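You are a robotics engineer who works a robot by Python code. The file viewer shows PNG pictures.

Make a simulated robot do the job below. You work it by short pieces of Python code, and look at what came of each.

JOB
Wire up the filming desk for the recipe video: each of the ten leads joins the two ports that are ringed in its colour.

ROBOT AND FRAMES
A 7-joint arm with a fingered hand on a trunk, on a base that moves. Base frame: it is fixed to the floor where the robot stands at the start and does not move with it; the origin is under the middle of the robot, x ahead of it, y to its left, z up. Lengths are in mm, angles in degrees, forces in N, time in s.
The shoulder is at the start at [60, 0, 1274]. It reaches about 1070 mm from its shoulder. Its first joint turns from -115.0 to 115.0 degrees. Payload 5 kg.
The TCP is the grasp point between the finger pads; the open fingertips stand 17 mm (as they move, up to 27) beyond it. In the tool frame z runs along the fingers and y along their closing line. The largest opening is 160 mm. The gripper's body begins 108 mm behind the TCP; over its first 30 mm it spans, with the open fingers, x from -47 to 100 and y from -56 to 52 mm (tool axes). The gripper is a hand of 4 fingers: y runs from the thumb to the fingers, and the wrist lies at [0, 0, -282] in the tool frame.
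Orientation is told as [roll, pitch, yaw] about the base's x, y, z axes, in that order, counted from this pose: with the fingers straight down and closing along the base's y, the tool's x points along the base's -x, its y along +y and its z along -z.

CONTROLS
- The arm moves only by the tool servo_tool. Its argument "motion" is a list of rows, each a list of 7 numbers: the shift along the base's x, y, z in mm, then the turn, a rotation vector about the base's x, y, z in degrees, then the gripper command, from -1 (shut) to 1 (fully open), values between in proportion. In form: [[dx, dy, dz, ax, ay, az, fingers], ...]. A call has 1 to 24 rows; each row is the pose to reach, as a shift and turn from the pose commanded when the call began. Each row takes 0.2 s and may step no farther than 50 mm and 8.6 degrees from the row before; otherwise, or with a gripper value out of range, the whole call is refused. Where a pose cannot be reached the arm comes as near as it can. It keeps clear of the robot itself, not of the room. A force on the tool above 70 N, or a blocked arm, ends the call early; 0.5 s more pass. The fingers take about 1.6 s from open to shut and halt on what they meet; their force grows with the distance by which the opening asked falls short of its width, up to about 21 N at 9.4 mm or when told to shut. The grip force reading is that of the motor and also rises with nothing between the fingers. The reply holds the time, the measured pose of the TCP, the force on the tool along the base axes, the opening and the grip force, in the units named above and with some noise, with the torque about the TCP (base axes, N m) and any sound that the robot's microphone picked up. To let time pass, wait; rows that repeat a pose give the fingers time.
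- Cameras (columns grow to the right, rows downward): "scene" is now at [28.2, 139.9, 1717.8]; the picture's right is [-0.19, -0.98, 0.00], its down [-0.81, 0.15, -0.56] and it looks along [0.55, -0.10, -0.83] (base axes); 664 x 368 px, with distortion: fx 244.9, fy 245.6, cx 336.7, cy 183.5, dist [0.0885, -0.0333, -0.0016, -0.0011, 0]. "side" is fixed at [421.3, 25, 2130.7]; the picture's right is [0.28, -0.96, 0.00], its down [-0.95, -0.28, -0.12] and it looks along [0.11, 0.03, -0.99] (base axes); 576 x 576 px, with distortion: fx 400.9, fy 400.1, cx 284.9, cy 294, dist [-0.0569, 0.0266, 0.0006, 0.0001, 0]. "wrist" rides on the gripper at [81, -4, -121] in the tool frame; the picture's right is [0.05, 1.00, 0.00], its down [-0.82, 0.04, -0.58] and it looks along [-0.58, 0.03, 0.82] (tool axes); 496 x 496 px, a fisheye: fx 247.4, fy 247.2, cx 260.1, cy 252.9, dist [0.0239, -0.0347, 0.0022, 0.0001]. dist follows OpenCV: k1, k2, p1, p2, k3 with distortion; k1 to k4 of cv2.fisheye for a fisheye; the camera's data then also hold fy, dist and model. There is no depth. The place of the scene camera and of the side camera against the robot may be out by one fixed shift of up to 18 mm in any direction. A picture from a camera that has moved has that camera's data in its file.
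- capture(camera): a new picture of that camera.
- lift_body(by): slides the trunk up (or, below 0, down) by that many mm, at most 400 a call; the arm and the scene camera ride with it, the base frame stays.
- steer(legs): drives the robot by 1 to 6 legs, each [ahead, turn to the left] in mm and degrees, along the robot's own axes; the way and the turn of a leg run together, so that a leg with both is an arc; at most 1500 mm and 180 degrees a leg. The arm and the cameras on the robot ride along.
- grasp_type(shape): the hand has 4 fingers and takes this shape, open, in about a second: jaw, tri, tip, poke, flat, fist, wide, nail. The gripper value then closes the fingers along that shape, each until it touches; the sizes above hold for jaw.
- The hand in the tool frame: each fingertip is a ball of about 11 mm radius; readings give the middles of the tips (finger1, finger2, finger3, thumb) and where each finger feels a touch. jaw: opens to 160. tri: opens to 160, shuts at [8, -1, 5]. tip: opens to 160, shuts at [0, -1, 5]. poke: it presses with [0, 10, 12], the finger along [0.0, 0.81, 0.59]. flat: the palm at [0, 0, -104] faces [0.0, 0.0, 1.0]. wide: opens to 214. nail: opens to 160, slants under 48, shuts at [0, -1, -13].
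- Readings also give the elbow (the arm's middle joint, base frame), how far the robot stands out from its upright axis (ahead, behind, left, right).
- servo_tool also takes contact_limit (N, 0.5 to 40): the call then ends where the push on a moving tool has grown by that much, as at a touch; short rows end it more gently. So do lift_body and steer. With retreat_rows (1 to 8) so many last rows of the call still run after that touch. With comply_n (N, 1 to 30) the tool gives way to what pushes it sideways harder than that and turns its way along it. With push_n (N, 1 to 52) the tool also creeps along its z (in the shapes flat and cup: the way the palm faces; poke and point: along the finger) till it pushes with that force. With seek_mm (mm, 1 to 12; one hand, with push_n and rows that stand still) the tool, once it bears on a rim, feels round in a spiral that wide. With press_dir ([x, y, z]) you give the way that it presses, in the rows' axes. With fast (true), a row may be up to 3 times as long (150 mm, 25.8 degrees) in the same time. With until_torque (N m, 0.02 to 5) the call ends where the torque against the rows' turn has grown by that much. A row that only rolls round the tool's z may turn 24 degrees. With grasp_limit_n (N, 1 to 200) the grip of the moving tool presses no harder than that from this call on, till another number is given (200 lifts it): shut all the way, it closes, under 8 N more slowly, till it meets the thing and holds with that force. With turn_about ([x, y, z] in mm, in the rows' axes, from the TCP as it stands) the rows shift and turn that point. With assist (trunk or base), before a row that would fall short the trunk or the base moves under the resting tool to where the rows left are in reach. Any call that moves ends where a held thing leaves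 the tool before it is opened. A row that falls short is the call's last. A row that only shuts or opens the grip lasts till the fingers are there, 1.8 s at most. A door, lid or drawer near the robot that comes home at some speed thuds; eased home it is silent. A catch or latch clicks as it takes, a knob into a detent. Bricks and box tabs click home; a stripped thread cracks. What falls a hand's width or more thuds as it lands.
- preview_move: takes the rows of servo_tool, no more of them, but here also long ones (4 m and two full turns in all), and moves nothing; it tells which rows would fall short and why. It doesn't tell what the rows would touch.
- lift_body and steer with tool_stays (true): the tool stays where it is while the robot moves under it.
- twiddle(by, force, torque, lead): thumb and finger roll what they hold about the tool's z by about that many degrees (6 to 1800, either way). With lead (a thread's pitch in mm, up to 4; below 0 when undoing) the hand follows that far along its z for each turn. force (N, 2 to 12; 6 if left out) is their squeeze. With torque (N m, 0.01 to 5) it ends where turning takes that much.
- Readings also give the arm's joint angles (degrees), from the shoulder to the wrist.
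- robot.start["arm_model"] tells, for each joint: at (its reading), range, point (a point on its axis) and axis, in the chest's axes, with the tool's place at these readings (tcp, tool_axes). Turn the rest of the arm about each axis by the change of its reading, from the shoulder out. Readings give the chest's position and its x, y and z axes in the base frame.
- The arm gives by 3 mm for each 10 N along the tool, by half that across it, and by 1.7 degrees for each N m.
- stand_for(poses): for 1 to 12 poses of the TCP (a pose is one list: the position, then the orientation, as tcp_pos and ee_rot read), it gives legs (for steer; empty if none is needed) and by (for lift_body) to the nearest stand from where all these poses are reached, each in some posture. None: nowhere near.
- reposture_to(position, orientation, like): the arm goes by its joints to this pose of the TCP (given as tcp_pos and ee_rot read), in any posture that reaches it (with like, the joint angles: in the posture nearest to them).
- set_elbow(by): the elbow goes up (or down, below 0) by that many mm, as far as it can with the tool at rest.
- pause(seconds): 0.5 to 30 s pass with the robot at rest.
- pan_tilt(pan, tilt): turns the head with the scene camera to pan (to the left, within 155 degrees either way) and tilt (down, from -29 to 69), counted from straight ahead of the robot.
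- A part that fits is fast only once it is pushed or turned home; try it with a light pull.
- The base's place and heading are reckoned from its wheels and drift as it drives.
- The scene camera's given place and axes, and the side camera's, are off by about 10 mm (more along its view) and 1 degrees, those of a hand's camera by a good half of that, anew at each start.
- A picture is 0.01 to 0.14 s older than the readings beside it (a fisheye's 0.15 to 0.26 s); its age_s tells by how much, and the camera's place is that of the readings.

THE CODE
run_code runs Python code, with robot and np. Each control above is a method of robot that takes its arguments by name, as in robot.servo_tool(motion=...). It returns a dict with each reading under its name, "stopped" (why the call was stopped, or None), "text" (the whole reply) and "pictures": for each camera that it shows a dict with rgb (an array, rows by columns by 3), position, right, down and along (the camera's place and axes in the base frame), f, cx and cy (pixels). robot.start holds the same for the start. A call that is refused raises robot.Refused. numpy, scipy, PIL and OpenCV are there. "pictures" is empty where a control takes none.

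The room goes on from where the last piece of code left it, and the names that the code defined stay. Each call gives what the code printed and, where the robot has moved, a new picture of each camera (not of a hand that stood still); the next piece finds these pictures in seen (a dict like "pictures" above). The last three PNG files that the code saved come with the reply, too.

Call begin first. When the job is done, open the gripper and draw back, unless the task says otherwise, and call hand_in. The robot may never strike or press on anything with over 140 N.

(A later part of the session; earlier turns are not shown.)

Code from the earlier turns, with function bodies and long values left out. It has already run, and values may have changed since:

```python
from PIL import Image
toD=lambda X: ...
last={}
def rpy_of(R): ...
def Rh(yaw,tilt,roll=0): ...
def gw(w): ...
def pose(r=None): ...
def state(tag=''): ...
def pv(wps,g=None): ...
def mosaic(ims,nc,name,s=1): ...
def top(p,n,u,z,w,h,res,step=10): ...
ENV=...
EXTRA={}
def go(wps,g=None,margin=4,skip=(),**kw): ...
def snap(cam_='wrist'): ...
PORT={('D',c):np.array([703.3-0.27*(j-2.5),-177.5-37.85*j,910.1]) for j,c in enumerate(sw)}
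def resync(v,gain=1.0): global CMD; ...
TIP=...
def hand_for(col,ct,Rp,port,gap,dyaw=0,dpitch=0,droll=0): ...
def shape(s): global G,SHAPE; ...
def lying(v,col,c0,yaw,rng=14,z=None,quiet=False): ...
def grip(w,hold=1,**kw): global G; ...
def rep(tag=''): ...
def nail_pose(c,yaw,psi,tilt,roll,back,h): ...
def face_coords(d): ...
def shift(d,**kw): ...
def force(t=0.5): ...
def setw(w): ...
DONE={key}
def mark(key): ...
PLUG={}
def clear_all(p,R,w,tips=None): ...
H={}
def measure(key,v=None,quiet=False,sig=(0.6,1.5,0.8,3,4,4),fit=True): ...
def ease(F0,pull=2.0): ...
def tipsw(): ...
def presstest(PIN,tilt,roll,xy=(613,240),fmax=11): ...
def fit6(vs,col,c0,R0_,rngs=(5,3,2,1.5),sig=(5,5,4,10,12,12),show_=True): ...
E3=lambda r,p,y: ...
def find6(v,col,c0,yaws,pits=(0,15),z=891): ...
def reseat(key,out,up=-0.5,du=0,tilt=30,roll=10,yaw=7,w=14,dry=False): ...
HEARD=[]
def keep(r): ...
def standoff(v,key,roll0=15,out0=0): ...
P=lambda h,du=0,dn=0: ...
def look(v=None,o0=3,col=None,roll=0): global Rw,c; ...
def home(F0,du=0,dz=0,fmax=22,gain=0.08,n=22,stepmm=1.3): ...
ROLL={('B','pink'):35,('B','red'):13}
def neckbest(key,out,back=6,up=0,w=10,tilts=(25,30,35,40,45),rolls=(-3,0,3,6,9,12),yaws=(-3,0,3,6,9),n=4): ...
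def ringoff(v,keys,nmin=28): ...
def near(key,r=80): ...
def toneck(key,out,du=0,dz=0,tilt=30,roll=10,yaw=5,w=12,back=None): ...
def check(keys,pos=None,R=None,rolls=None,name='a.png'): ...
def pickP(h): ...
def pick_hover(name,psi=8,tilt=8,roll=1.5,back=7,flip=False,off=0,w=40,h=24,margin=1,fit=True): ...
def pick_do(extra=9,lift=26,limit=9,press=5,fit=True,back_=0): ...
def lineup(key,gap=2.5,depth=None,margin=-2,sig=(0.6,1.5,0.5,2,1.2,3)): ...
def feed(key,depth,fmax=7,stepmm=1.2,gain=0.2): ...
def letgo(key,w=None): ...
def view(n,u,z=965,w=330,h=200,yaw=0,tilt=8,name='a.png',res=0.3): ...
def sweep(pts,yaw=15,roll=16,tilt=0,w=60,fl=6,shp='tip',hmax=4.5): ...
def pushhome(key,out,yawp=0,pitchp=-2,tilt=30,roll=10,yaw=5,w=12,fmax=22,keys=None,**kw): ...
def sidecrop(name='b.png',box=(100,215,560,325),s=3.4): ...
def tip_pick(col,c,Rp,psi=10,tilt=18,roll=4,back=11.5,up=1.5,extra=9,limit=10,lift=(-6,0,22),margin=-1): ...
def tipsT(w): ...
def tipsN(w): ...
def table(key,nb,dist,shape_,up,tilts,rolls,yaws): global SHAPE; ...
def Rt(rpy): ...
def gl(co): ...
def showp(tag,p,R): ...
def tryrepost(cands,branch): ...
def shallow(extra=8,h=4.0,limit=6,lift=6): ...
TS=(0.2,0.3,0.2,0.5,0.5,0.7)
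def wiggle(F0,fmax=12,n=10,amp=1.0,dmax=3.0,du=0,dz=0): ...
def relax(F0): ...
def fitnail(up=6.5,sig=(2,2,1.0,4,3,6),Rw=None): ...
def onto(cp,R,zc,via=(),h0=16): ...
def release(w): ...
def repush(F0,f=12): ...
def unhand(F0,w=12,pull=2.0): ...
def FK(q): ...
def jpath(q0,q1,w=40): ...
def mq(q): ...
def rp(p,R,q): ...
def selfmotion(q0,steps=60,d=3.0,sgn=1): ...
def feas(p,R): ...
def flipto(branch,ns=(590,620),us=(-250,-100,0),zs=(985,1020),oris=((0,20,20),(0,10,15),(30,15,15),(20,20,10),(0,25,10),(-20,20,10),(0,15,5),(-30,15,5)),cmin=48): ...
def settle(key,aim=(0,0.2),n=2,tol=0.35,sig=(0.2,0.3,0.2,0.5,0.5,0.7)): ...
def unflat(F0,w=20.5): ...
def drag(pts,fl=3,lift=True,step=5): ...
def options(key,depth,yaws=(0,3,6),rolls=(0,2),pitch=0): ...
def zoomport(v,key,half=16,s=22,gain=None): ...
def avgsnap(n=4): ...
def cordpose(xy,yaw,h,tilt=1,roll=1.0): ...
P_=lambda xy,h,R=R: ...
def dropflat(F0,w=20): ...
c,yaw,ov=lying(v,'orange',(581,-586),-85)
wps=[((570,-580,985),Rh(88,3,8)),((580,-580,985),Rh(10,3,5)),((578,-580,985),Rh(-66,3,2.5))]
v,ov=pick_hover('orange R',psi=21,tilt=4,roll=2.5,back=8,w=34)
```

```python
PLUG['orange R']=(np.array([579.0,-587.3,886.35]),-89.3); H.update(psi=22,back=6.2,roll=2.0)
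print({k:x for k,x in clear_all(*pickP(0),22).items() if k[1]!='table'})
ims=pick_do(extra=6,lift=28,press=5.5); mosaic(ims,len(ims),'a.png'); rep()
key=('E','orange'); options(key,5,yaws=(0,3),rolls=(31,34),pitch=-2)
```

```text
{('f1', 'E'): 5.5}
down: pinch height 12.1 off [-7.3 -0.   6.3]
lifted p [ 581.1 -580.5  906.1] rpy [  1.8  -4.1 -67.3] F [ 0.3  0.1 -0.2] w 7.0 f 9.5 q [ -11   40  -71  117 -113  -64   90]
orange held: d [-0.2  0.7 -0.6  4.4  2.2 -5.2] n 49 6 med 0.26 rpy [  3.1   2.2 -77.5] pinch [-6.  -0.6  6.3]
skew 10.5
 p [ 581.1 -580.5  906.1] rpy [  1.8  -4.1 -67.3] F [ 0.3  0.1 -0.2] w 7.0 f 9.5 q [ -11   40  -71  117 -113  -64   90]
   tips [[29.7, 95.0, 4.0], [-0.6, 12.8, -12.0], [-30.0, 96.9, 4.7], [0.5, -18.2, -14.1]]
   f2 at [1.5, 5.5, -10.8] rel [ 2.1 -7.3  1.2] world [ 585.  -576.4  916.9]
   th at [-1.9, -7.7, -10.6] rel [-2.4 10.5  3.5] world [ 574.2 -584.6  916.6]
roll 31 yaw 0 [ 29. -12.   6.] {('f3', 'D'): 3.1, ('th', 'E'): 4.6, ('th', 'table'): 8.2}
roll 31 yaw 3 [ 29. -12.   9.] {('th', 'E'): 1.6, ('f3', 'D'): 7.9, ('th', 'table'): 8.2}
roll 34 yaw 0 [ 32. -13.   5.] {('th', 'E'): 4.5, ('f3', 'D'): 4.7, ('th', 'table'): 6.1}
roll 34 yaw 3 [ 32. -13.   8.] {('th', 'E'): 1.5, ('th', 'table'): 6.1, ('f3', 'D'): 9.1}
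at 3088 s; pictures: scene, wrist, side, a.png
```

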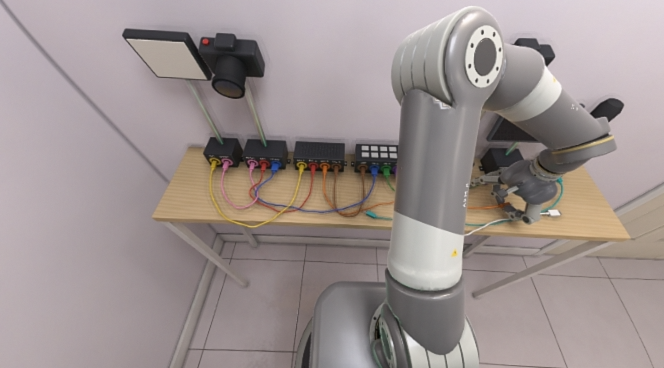

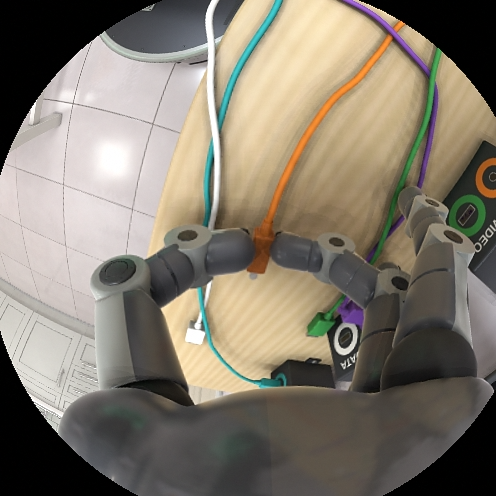

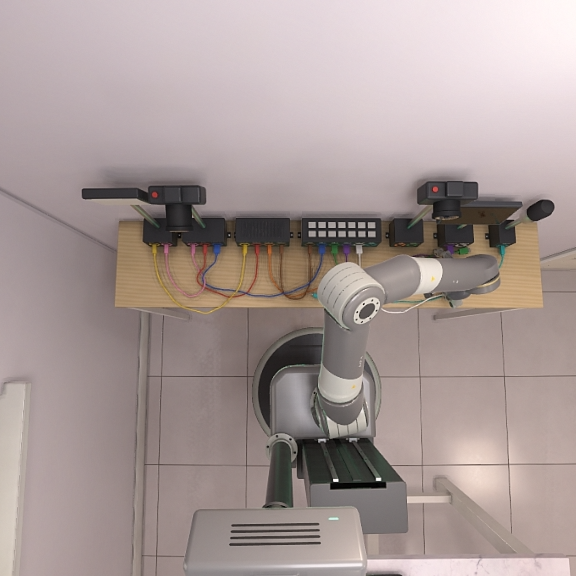

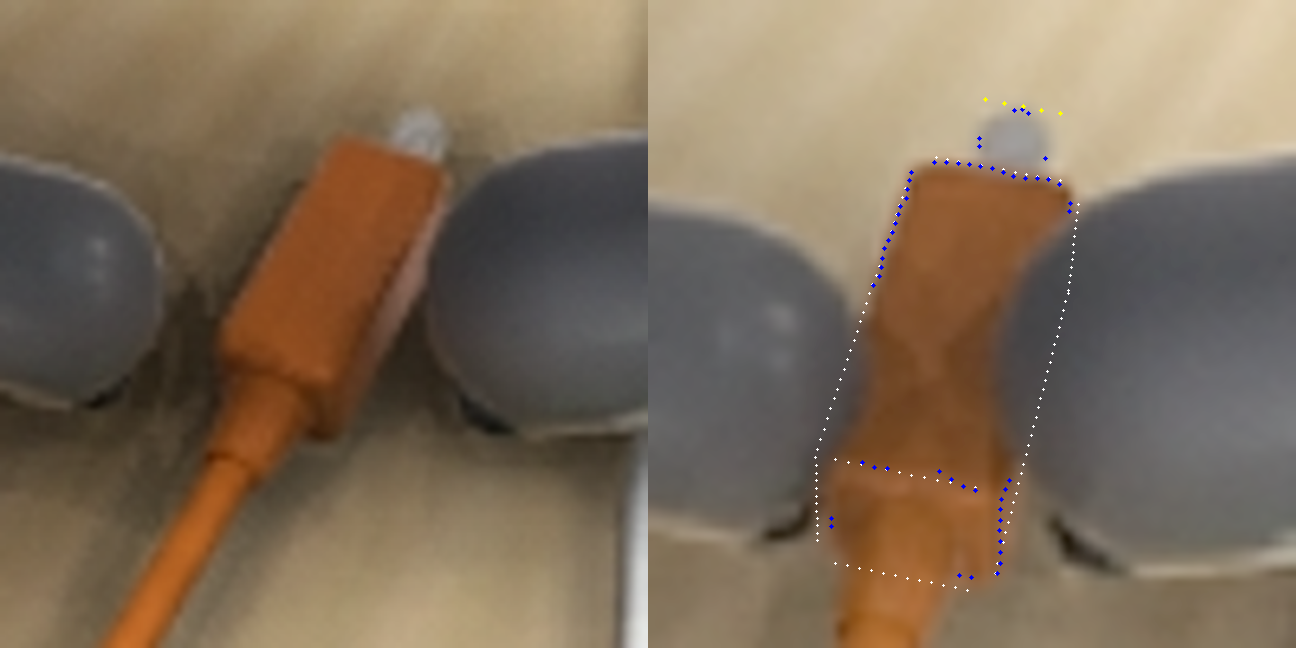

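```python
print(TS,TIP)
ang=dict(dyaw=1.5,dpitch=-2,droll=31); H['ang']=ang; H['X']=PORT[key].copy()
p,R=hand_for('orange',H['ct'],H['Rp'],PORT[key],12,**ang); print(p,rpy_of(R))
wps=[((581,-575,945),Rh(-65,4,5)),((600,-540,955),Rh(-42,5,12)),((625,-500,955),Rh(-18,6,20)),((645,-470,945),Rh(0,7,27)),(p+[0,0,12],R)]
print(pv(wps))
for w_ in wps: print(clear_all(np.array(w_[0],float),w_[1],7,tips=np.array(last['fingertips'])))
```

```text
(0.2, 0.3, 0.2, 0.5, 0.5, 0.7) {'teal': (13.5, 3.5, 3.5), 'pink': (13.5, 3.5, 3.5), 'orange': (9, 5.5, 5.5), 'brown': (9, 5.5, 5.5), 'red': (9, 5.5, 5.5), 'yellow': (9, 5.5, 5.5), 'green': (9, 14, 4.5), 'blue': (9, 14, 4.5), 'purple': (9, 14, 4.5), 'white': (9, 12, 4.5)}
[ 662.41 -453.94  903.4 ] [ 29.01 -12.4    7.38]
(14, 'every row is in reach')
{}
{}
{}
{}
{}
at 3088 s; pictures: scene, wrist, side
```

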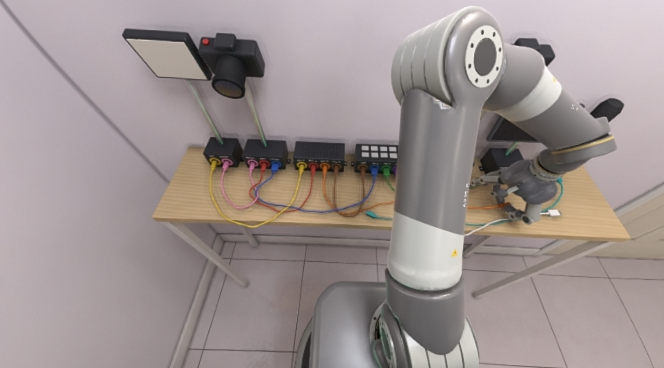

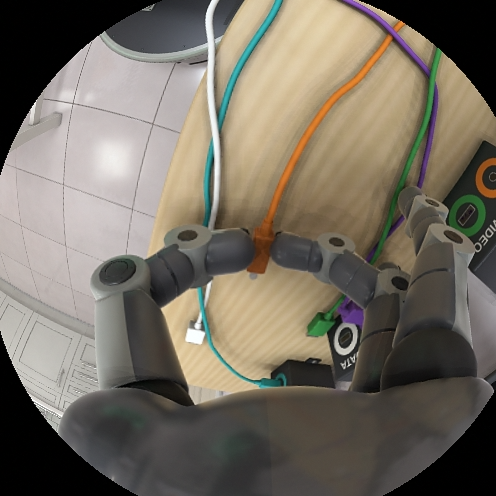

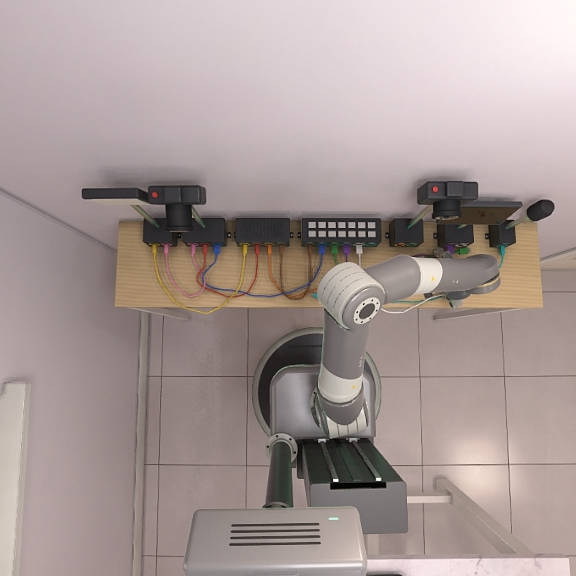

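```python
wps=[((578,-572,925),Rh(-62,4,8)),((590,-540,935),Rh(-42,5,15)),((615,-500,938),Rh(-18,8,22)),((640,-468,930),Rh(0,10,28))]
r=go(wps,step=9,astep=4,margin=4,contact_limit=3); state()
go([(p+[0,0,10],R)],step=6,astep=4,margin=0.5,contact_limit=3)
v,X,e,im=measure(key,sig=(0.6,1,0.5,2,1.2,3)); resync(v,.7)
p,R=hand_for('orange',H['ct'],H['Rp'],X,6,**ang); go([(p+[0,0,6],R),(p,R)],step=3,margin=0.5,contact_limit=2.5); state('pre')
ims=lineup(key,gap=3,depth=5,margin=-1,sig=TS); mosaic([np.clip(x*1.4,0,255).astype(np.uint8) for x in ims],2,'a.png'); rep()
```

```text
p [ 639.4 -468.4  929.9] rpy [27.6 -9.9 -0.1] F [ 0.7 -0.6  0. ] w 7.0 f 8.8 q [   7   34  -48  109 -104  -90   36]
orange held: d [ 0.1 -0.2 -0.1 -0.5  0.8  2.8] n 46 1 med 0.34 rpy [29.9 -2.6  3.5] pinch [-5.8 -1.1  6.5]
ring [ 702.2 -458.4  909.7] Xr [ 701.9 -458.5  910. ] n 43
tip-port [-13.    1.2   9.7]
pre p [ 669.5 -453.9  903.5] rpy [ 30.  -11.8   4.5] F [0.4 1.1 0.7] w 6.4 f 8.7 q [  10   38  -43  105 -100  -92   33]
orange held: d [ 0.   0.1 -0.  -0.   0.1  0.4] n 44 0 med 0.41 rpy [31.3 -2.2  1.6] pinch [-5.8 -1.2  6.5]
ring [ 702.2 -458.1  909.7] Xr [ 701.9 -458.2  909.9] n 55
tip-port [-5.9  0.2 -0.1]
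at depth 5 [ 30. -12.   4.] {('f3', 'D'): 0.0, ('th', 'E'): 6.4, ('th', 'table'): 8.0}
orange held: d [-0.  -0.  -0.  -0.1  0.1  0.5] n 46 0 med 0.5 rpy [30.7 -1.9  1.7] pinch [-5.8 -1.1  6.5]
ring [ 702.2 -458.5  909.2] Xr [ 702.  -458.6  909.4] n 50
tip-port [-2.9  0.1 -0.6]
orange held: d [-0.  -0.  -0.1 -0.   0.2  0.3] n 46 0 med 0.43 rpy [30.7 -1.9  2. ] pinch [-5.7 -1.1  6.6]
ring [ 702.2 -458.4  909.2] Xr [ 702.1 -458.5  909.3] n 50
tip-port [-2.9  0.3 -0.6]
 p [ 672.5 -455.1  903.1] rpy [ 29.5 -11.3   4.1] F [-0.1 -0.1 -0. ] w 6.4 f 8.7 q [   9   39  -43  105 -100  -92   34]
   tips [[29.7, 95.0, 4.0], [-0.7, 11.4, -12.1], [-30.0, 96.9, 4.7], [0.5, -18.2, -14.1]]
   f2 at [1.5, 4.0, -12.3] rel [ 2.2 -7.4 -0.2] world [ 668.7 -458.   915.2]
   th at [-0.8, -7.6, -12.4] rel [-1.3 10.6  1.7] world [ 672.8 -467.9  910.2]
at 3102 s; pictures: scene, wrist, side, a.png
```

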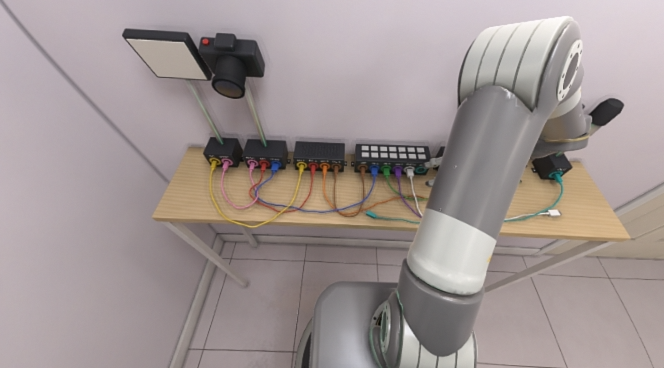

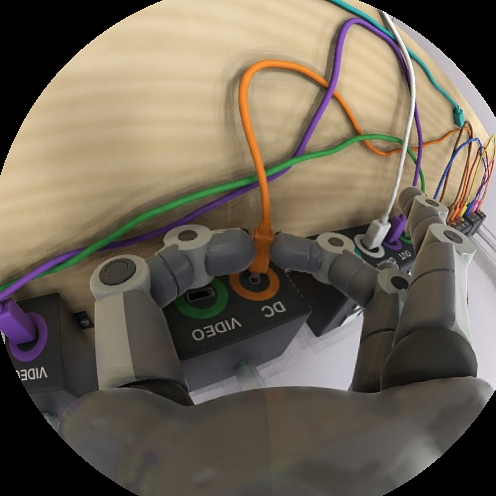

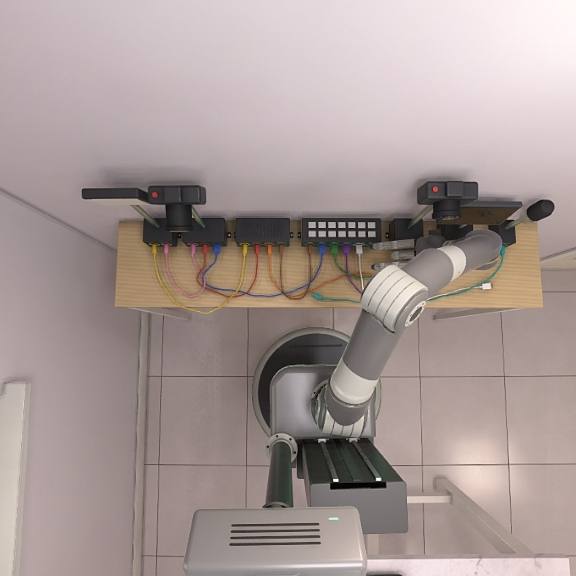

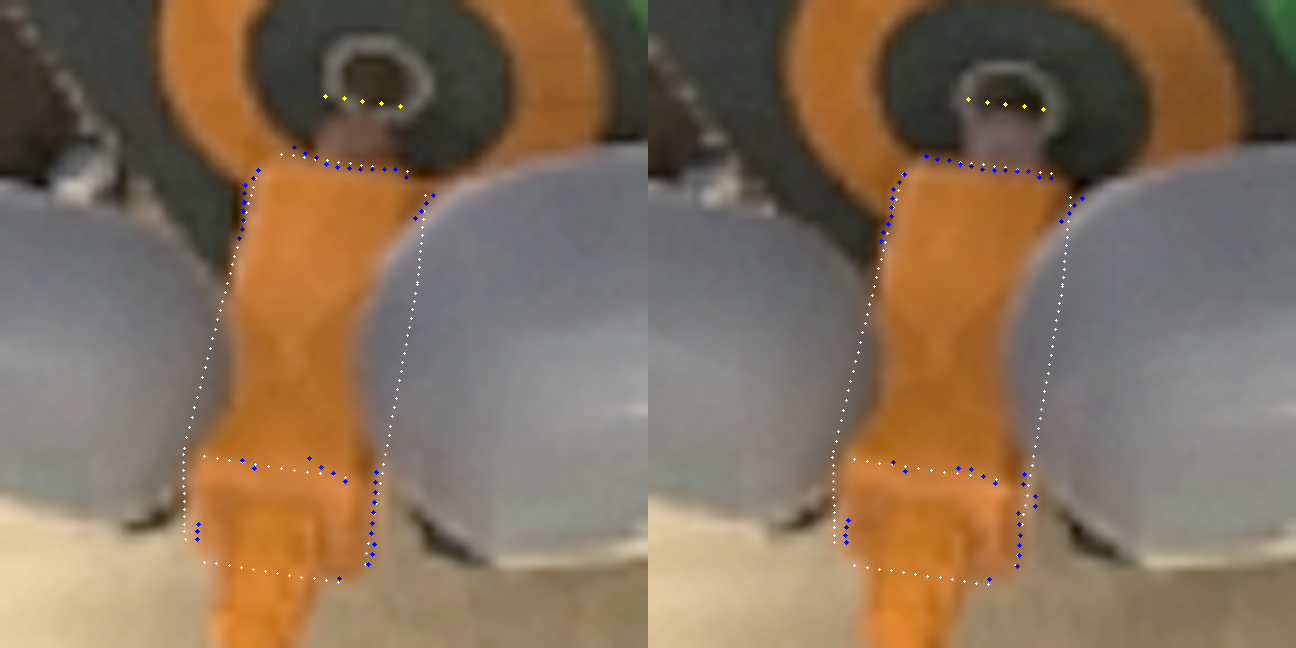

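```python
H['ang']=dict(dyaw=4,dpitch=-2,droll=32)
ims=lineup(key,gap=3,depth=5,margin=-1,sig=TS)
im0=settle(key,aim=(0,0.8),sig=TS)
grip(0,hold=1,grasp_limit_n=12)
im=feed(key,5.5,fmax=8); F0=H['F0']; d0=H['d']
v=snap(); rep(); mosaic([np.clip(x*1.4,0,255).astype(np.uint8) for x in (im0,im)],2,'a.png')
```

```text
orange held: d [-0.   0.  -0.  -0.   0.1  0.2] n 47 0 med 0.37 rpy [30.6 -1.9  2.3] pinch [-5.7 -1.1  6.6]
ring [ 702.2 -458.4  909.2] Xr [ 702.1 -458.5  909.3] n 50
tip-port [-3.   0.4 -0.6]
at depth 5 [ 31. -11.   5.] {('f3', 'D'): 2.3, ('th', 'E'): 4.6, ('th', 'table'): 6.8}
orange held: d [-0.  -0.  -0.  -0.1  0.1  0.3] n 47 0 med 0.28 rpy [31.9 -1.9  3.9] pinch [-5.7 -1.1  6.6]
ring [ 702.2 -457.   909.7] Xr [ 702.2 -457.   909.7] n 50
tip-port [-2.7 -0.4 -0.6]
orange held: d [-0.   0.1 -0.   0.1  0.1  0. ] n 45 0 med 0.23 rpy [31.9 -1.9  4. ] pinch [-5.7 -1.2  6.7]
ring [ 702.2 -457.9  910.6] Xr [ 701.6 -458.3  911. ] n 48
tip-port [-2.9  0.4  0.5]
tip-port [-3.   0.4  0.4] [ 702.1 -457.9  910.7]
tip-port [-3.   0.4  0.4] [ 702.1 -457.9  910.7]
tip-port [-2.6  1.   1.1] [ 702.2 -458.4  910.8]
-1.4:(-0.1,-0.1,-0.6) -0.2:(0.0,-0.6,-0.7) 0.6:(-0.9,-0.4,-0.5) 1.3:(-2.1,-0.7,-0.3) 2.3:(-2.5,-0.2,-0.4) 3.0:(-3.6,-0.1,0.2) 3.0:(-6.1,-0.2,0.3) 3.6:(-7.5,-1.0,0.5) 4.2:(-8.9,-1.7,0.6)
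orange held: d [-0.4  0.1 -0.6 -1.2  2.7  2.3] n 45 0 med 0.25 rpy [30.6 -0.9  7.8] pinch [-5.7 -0.4  7.1]
ring [ 702.2 -457.8  909.9] Xr [ 702.7 -457.5  909.6] n 37
tip-port [ 3.6  0.9 -0.6]
 p [ 679.4 -457.   904.7] rpy [ 30.9 -11.2   5.2] F [-8.6 -2.2  0.6] w 5.6 f 12.6 q [ 11  40 -41 102 -99 -94  36]
   tips [[29.7, 95.0, 4.0], [-0.1, 12.2, -11.2], [-29.9, 94.0, 5.2], [0.5, -16.8, -14.7]]
   f2 at [1.4, 5.5, -10.3] rel [ 1.5 -6.7  0.9] world [ 675.8 -457.9  915.9]
   th at [-0.6, -7.2, -10.8] rel [-1.1  9.6  3.9] world [ 679.9 -468.7  910.3]
at 3120 s; pictures: scene, wrist, side, a.png
```

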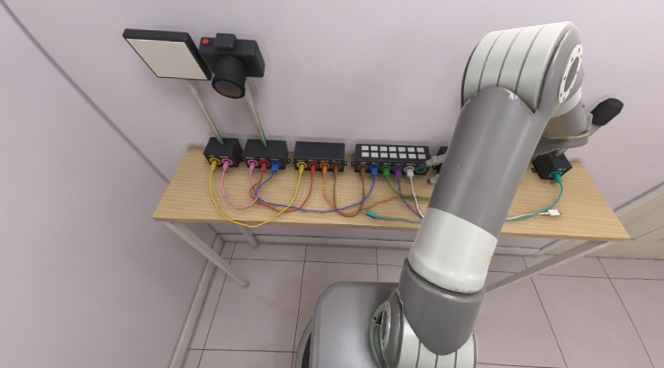

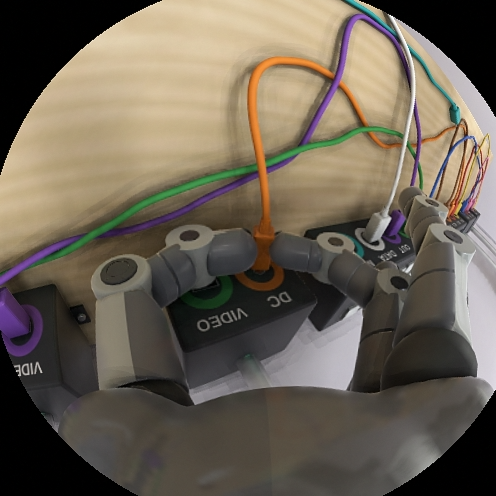

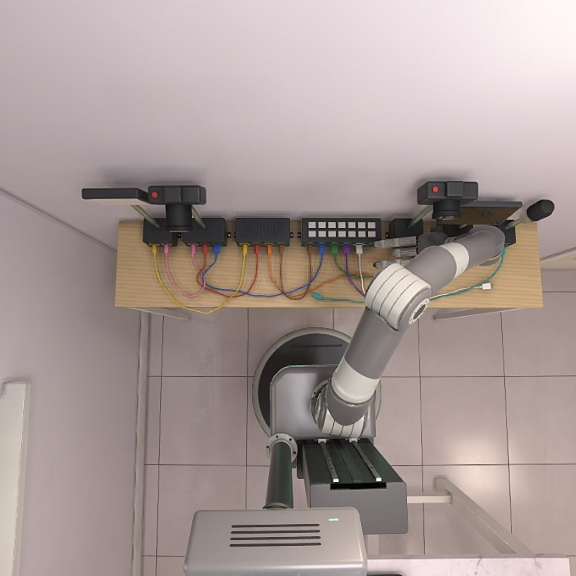

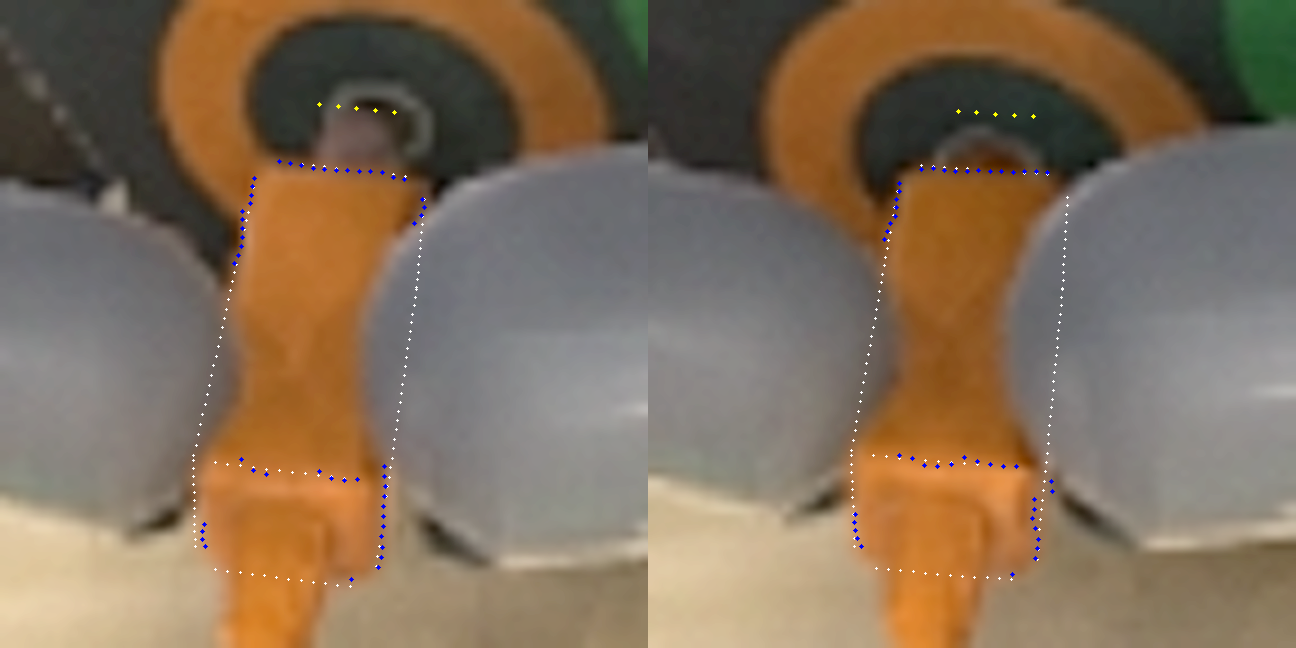

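```python
adv=wiggle(F0,fmax=10.5,n=8,amp=0.6,dmax=1.6,du=0.6)
v,X,e,im=measure(key,sig=(1.5,1.5,1,3,3,4)); rep(); mosaic([np.clip(im*1.4,0,255).astype(np.uint8)],1,'a.png')
```

```text
0.0:(-9.6,-3.0,0.2) 1.7:(-10.2,-1.3,0.7)
orange held: d [-0.2 -0.1 -0.6  0.6  2.6 -0.2] n 46 0 med 0.21 rpy [31.3  1.4  9. ] pinch [-5.5 -0.2  7.7]
ring [ 702.2 -458.4  910.3] Xr [ 702.9 -457.9  909.8] n 31
tip-port [ 4.8  1.5 -1.2]
 p [ 682.1 -457.   905.6] rpy [ 30.9 -11.2   5.1] F [-10.2  -1.4   1.1] w 6.0 f 12.0 q [ 11  40 -41 101 -99 -94  36]
   tips [[29.7, 95.0, 4.0], [-0.1, 12.2, -11.2], [-29.9, 94.0, 5.2], [0.5, -16.8, -14.7]]
   f2 at [0.5, 3.9, -11.4] rel [ 0.6 -8.3 -0.2] world [ 679.5 -459.7  917.1]
   th at [0.1, -7.7, -12.0] rel [-0.4  9.1  2.7] world [ 681.9 -469.8  911.8]
at 3124 s; pictures: scene, wrist, side, a.png
```

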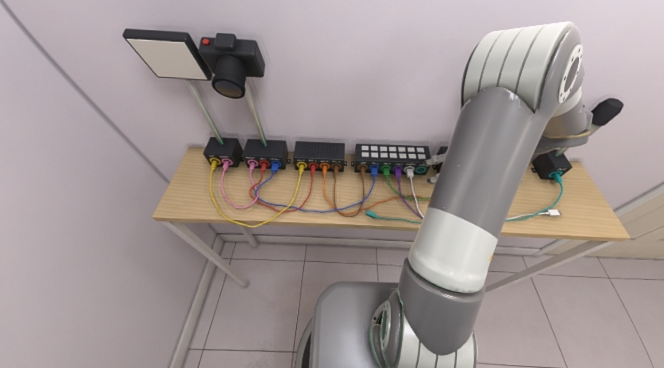

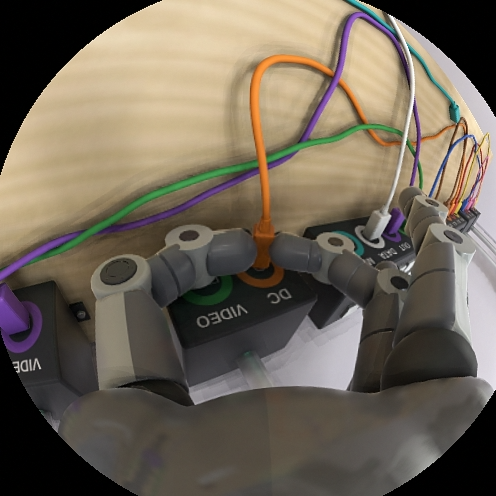

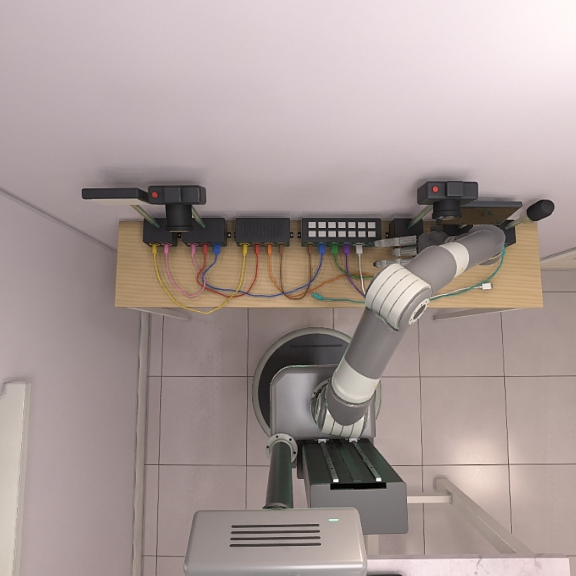

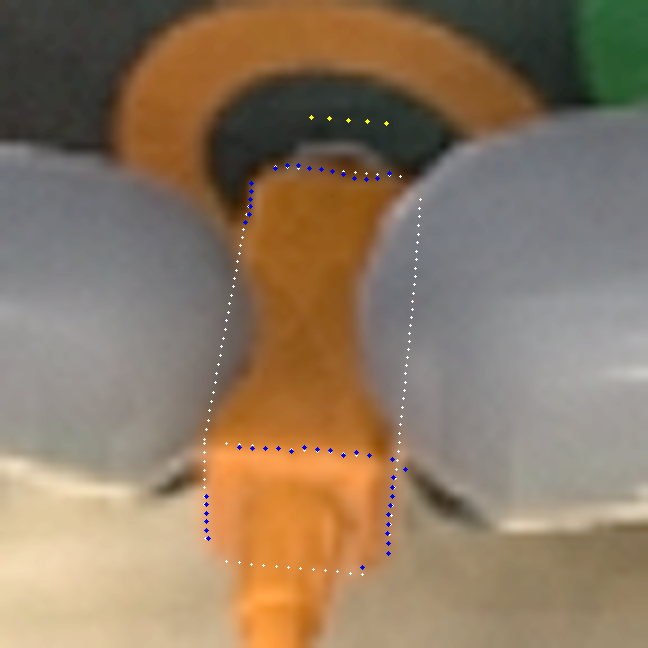

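```python
relax(F0); letgo(key); go([((640,-458,968),Rh(0,12,10))],margin=1); shape('tip')
ROLL[key]=31
v=check([key]); state()
res=neckbest(key,4.2,w=12,tilts=(20,25,30,35),rolls=(6,9,12,15),yaws=(0,3,6))
```

```text
relaxed [-1.6 -1.4 -0.4]
off p [ 665.8 -461.8  938.9] rpy [ 30.9 -11.3   5.3] F [-0.1  0.  -0.2] w 19.1 f 0.2 q [  11   36  -42  102 -101  -97   38]
('E', 'orange') ring [ 702.2 -458.3  909.5] [ 701.9 -458.3  909.8] 57  orange stands off 5.5 roll,pitch,yaw [33.4 -2.3  6.8] dy,dz [-0.1 -0. ] n 100
 p [ 650.8 -460.1  956.7] rpy [  3.1 -21.3  -0.2] F [0.4 0.1 0.1] w 119.4 f 0.0 q [ -22   14  -64  128 -122  -47   28]
(12, 20, 12, 6, [(12, '', '')])
(12, 20, 15, 6, [(12, '', '')])
(12, 25, 6, 6, [(12, '', '')])
(12, 25, 9, 6, [(12, '', '')])
at 3137 s; pictures: scene, wrist, side, a.png
```

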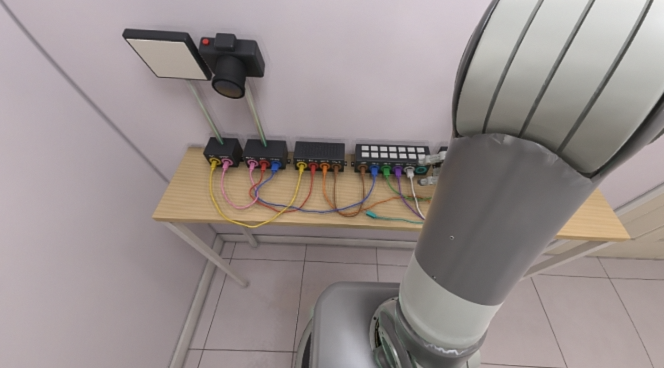

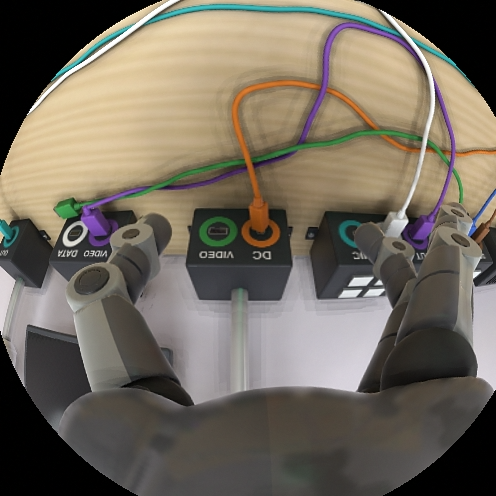

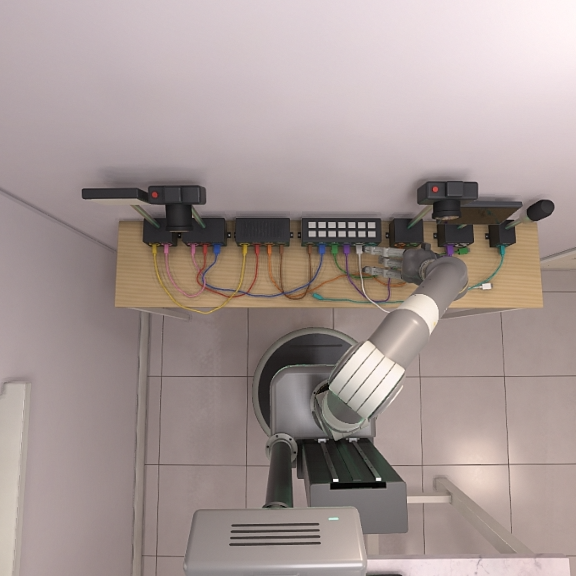

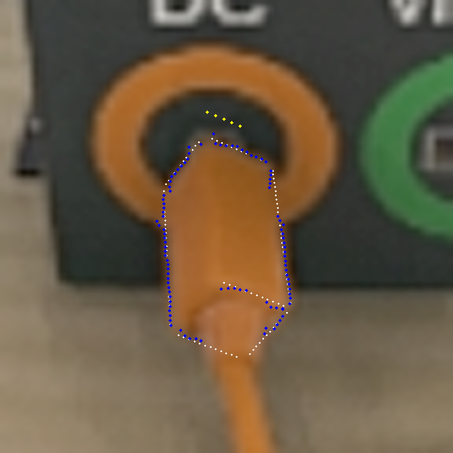

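```python
setw(40); ok=pushhome(key,5.5,yawp=6,pitchp=-2.3,tilt=25,roll=9,yaw=5,w=13); print(ok); print(HEARD[-3:])
```

```text
rings 1 [-0.4 -0.  -0.3]
at neck p [ 659.8 -462.8  912.5] rpy [  9.1 -25.1   4.5] F [-0.2  0.   0.1] w 12.6 f 0.1 q [  -4   23  -52  126 -101  -57    7]
neck w 3.1 F [-2.2 -0.7  0.3]
0.8:(-5.3,-2.0,0.2) 2.0:(-7.1,-2.7,0.3) 2.2:(-7.0,-2.8,-0.2) 1.3:(-9.5,-2.8,0.4) 1.6:(-11.4,-3.3,0.1) 2.6:(-13.9,-2.7,0.8) 2.9:(-16.4,-2.8,0.4) 2.1:(-18.3,-2.5,0.6) 2.2:(-20.5,-2.8,0.2) 3.2:(-23.4,-2.0,-0.2)
False
[(None, 'heard: snap'), (None, 'heard: snap'), (None, 'heard: snap')]
at 3160 s; pictures: scene, wrist, side, b.png
```

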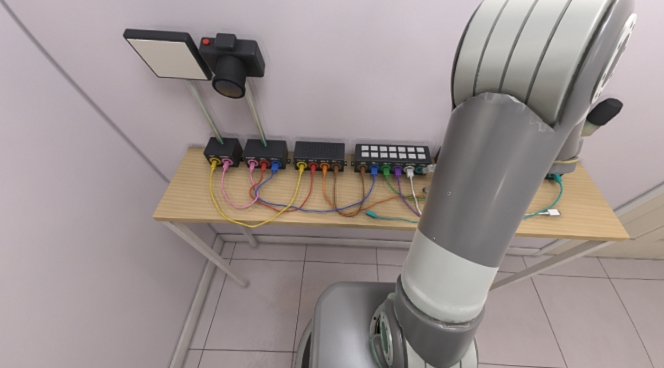

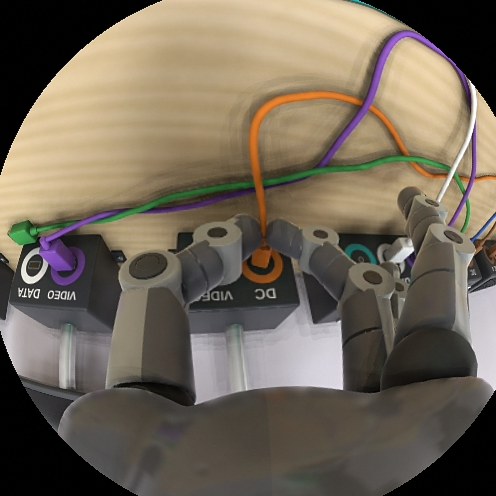

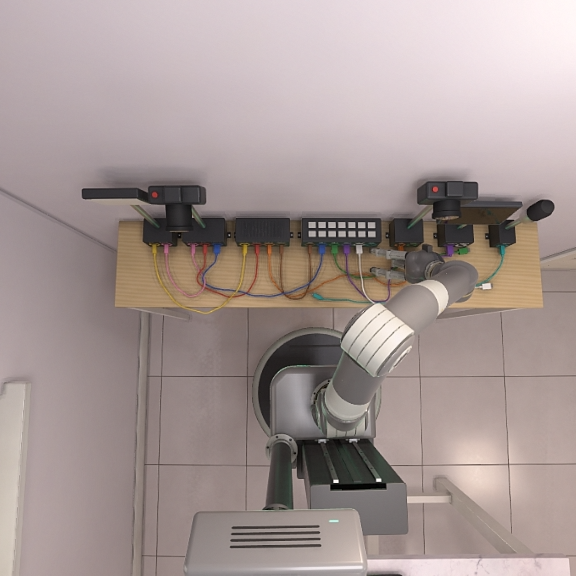

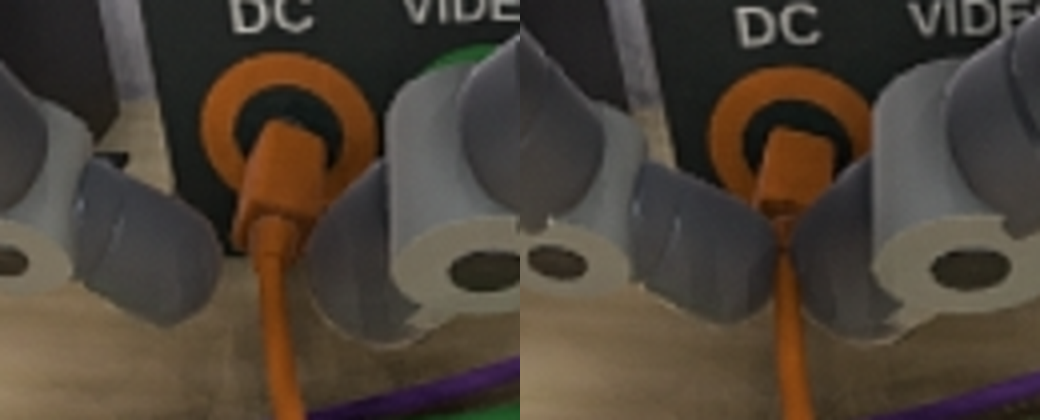

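```python
rep(); print(toD(last['moment']).round(2))
v=snap(); o=standoff(v,key,31); mosaic([o[2]],1,'a.png')
```

```text
p [ 662.1 -464.3  915.1] rpy [  9.1 -24.6   4.6] F [-23.4  -2.9  -0.4] w 3.0 f 21.0 q [  -4   24  -52  125 -101  -58    9]
   tips [[30.8, 94.4, 3.7], [0.2, 9.9, 5.2], [-29.9, 95.1, 3.9], [-0.2, -14.6, 3.6]]
   f2 at [-3.2, 2.9, 5.8] rel [-3.4 -7.   0.6] world [ 666.9 -460.1  911.6]
   th at [-5.5, -6.6, 4.5] rel [-5.3  8.   0.9] world [ 669.9 -469.5  912.4]
[ 0.    0.11 -0.08]
('E', 'orange') ring [ 702.2 -457.7  909.9] [ 701.3 -457.9  910.4] 39  orange stands off 3.0 roll,pitch,yaw [22.7  2.1  7.7] dy,dz [-0.2 -0.1] n 67
at 3161 s; pictures: scene, wrist, side, a.png
```

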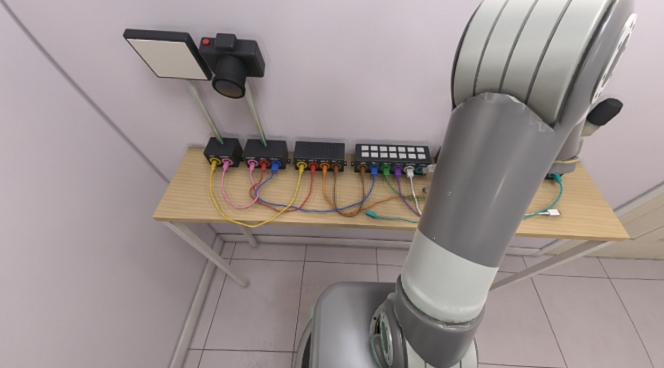

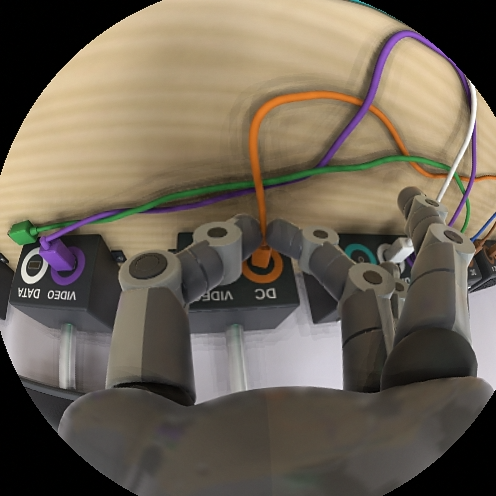

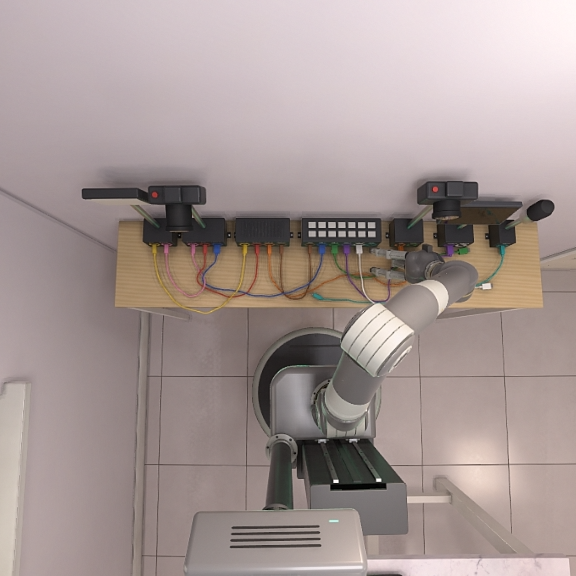

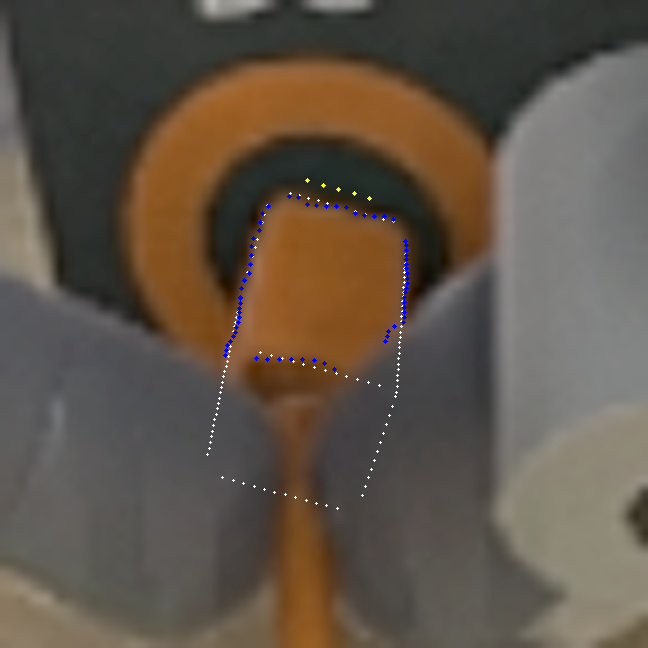

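```python
F0=H['F0']; h0=len(HEARD); shift([-1.5,0,0])
for k in range(5):
    shift([0,1.1,-0.3]); F=force()-F0; print(F.round(1),len(HEARD)-h0,face_coords(pose()[0]-PORT[key]).round(1))
    if len(HEARD)>h0 or np.hypot(F[1],F[2])>5: break
v=snap(); o=standoff(v,key,25); mosaic([o[2]],1,'a.png')
```

```text
>> heard: snap
heard: snap
[-14.3  -2.4  -0.1] 1 [-37.7  -5.6   5.5]
('E', 'orange') ring [ 702.2 -458.5  909.9] [ 702.2 -458.5  909.9] 37  orange stands off 0.2 roll,pitch,yaw [21.4  1.5  4.8] dy,dz [-0.2 -0. ] n 73
at 3163 s; pictures: scene, wrist, side, a.png
```

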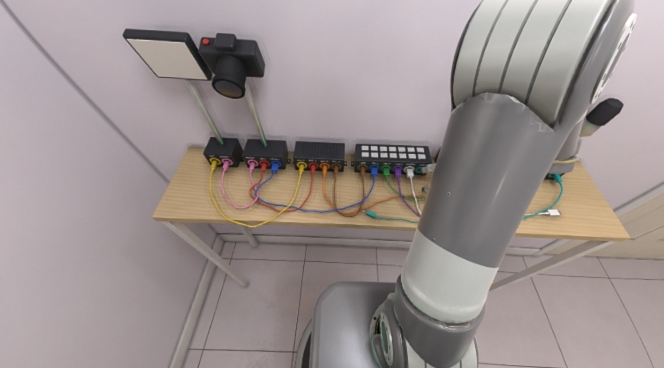

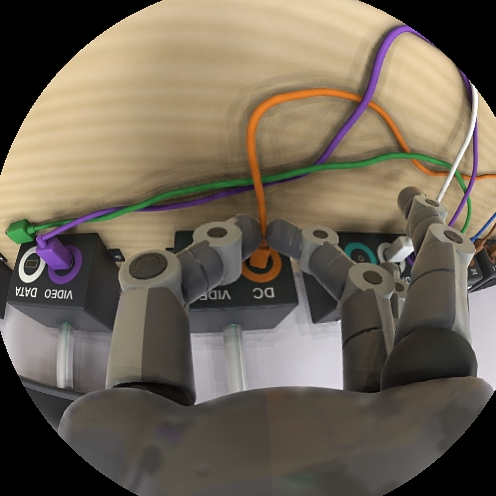

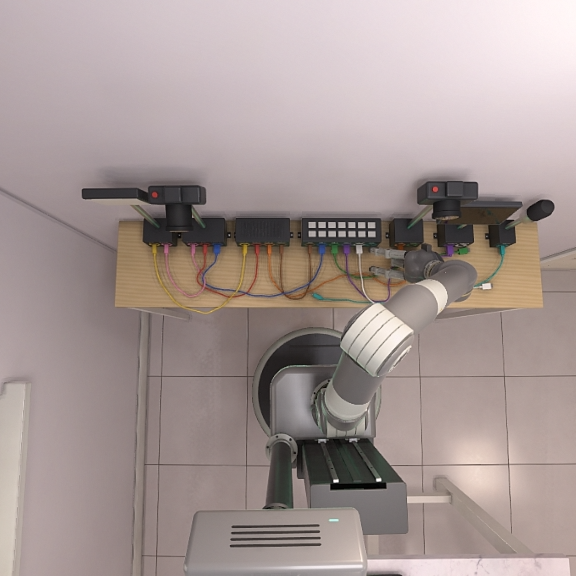

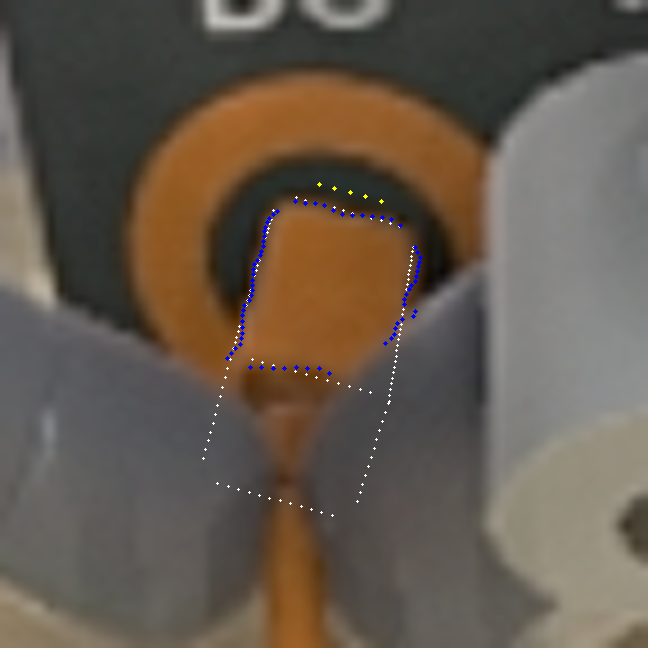

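```python
for k in range(2):
    shift([0.3,1.1,-0.3]); print((force()-F0).round(1))
unhand(F0); mark(key); v=check([key]); state(); print(len(DONE))
```

```text
[-14.3  -2.9   0.2]
[-14.2  -3.3   0.1]
pull 0.0:-3.9 -0.2:-0.7 -0.3:1.9 0.2:3.9
repush [-15.9  -3.    0.5]
relaxed [-0.4 -1.1  0.4]
('E', 'orange') ring [ 702.2 -458.2  910.3] [ 701.9 -458.2  910.6] 57  orange stands off -0.1 roll,pitch,yaw [20.  -1.6  1.2] dy,dz [-0.1 -0. ] n 105
 p [ 650.7 -458.1  958.1] rpy [  3.1 -21.2  -0.1] F [-0.  -0.2 -0.2] w 117.9 f 0.1 q [ -22   13  -63  128 -123  -46   29]
17
at 3185 s; pictures: scene, wrist, side, a.png
```

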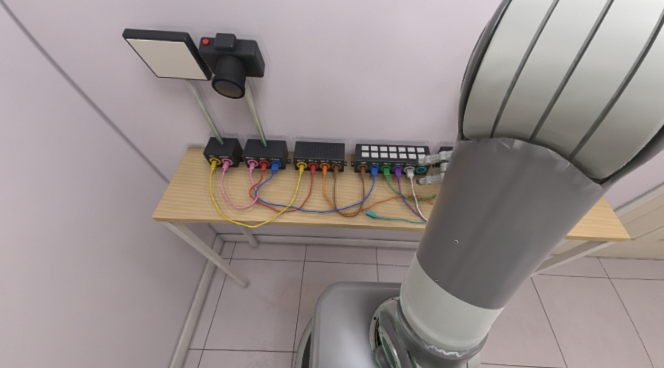

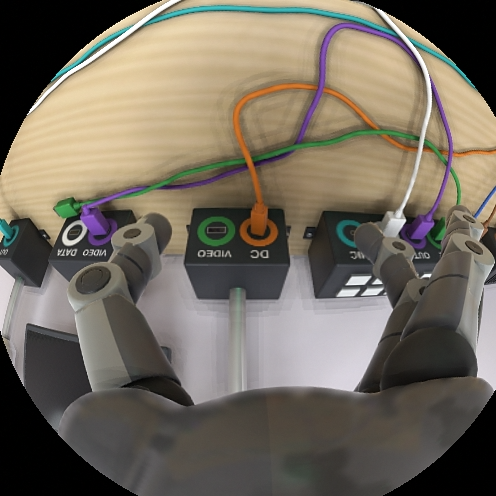

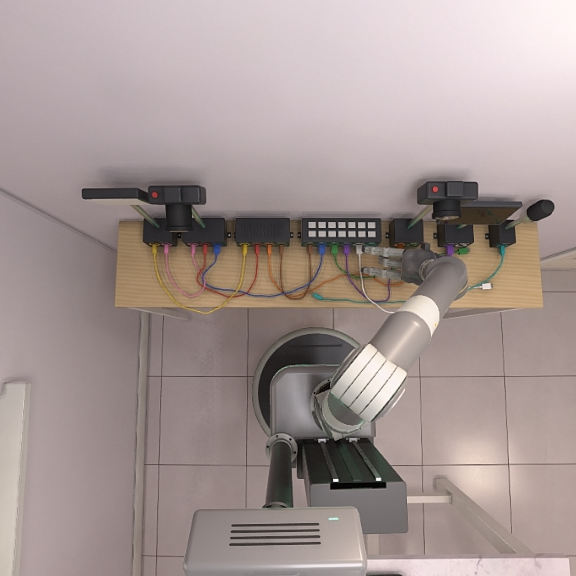

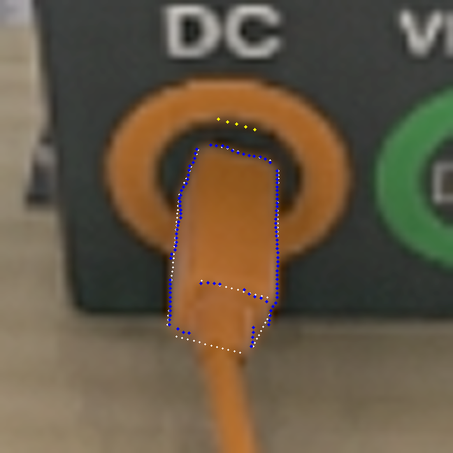

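```python
v1=view(610,-480,z=1010,w=420,h=230,name='a.png',res=0.35)
v2=view(610,-690,z=1000,w=380,h=230,name='b.png',res=0.35); state()
```

```text
p [ 609.1 -689.1  997.9] rpy [ 0.2 -8.1 -0.1] F [ 0.   0.2 -0. ] w 127.3 f 0.0 q [  13   36  -58   93 -117  -80   33]
at 3194 s; pictures: scene, wrist, side, a.png, b.png
```

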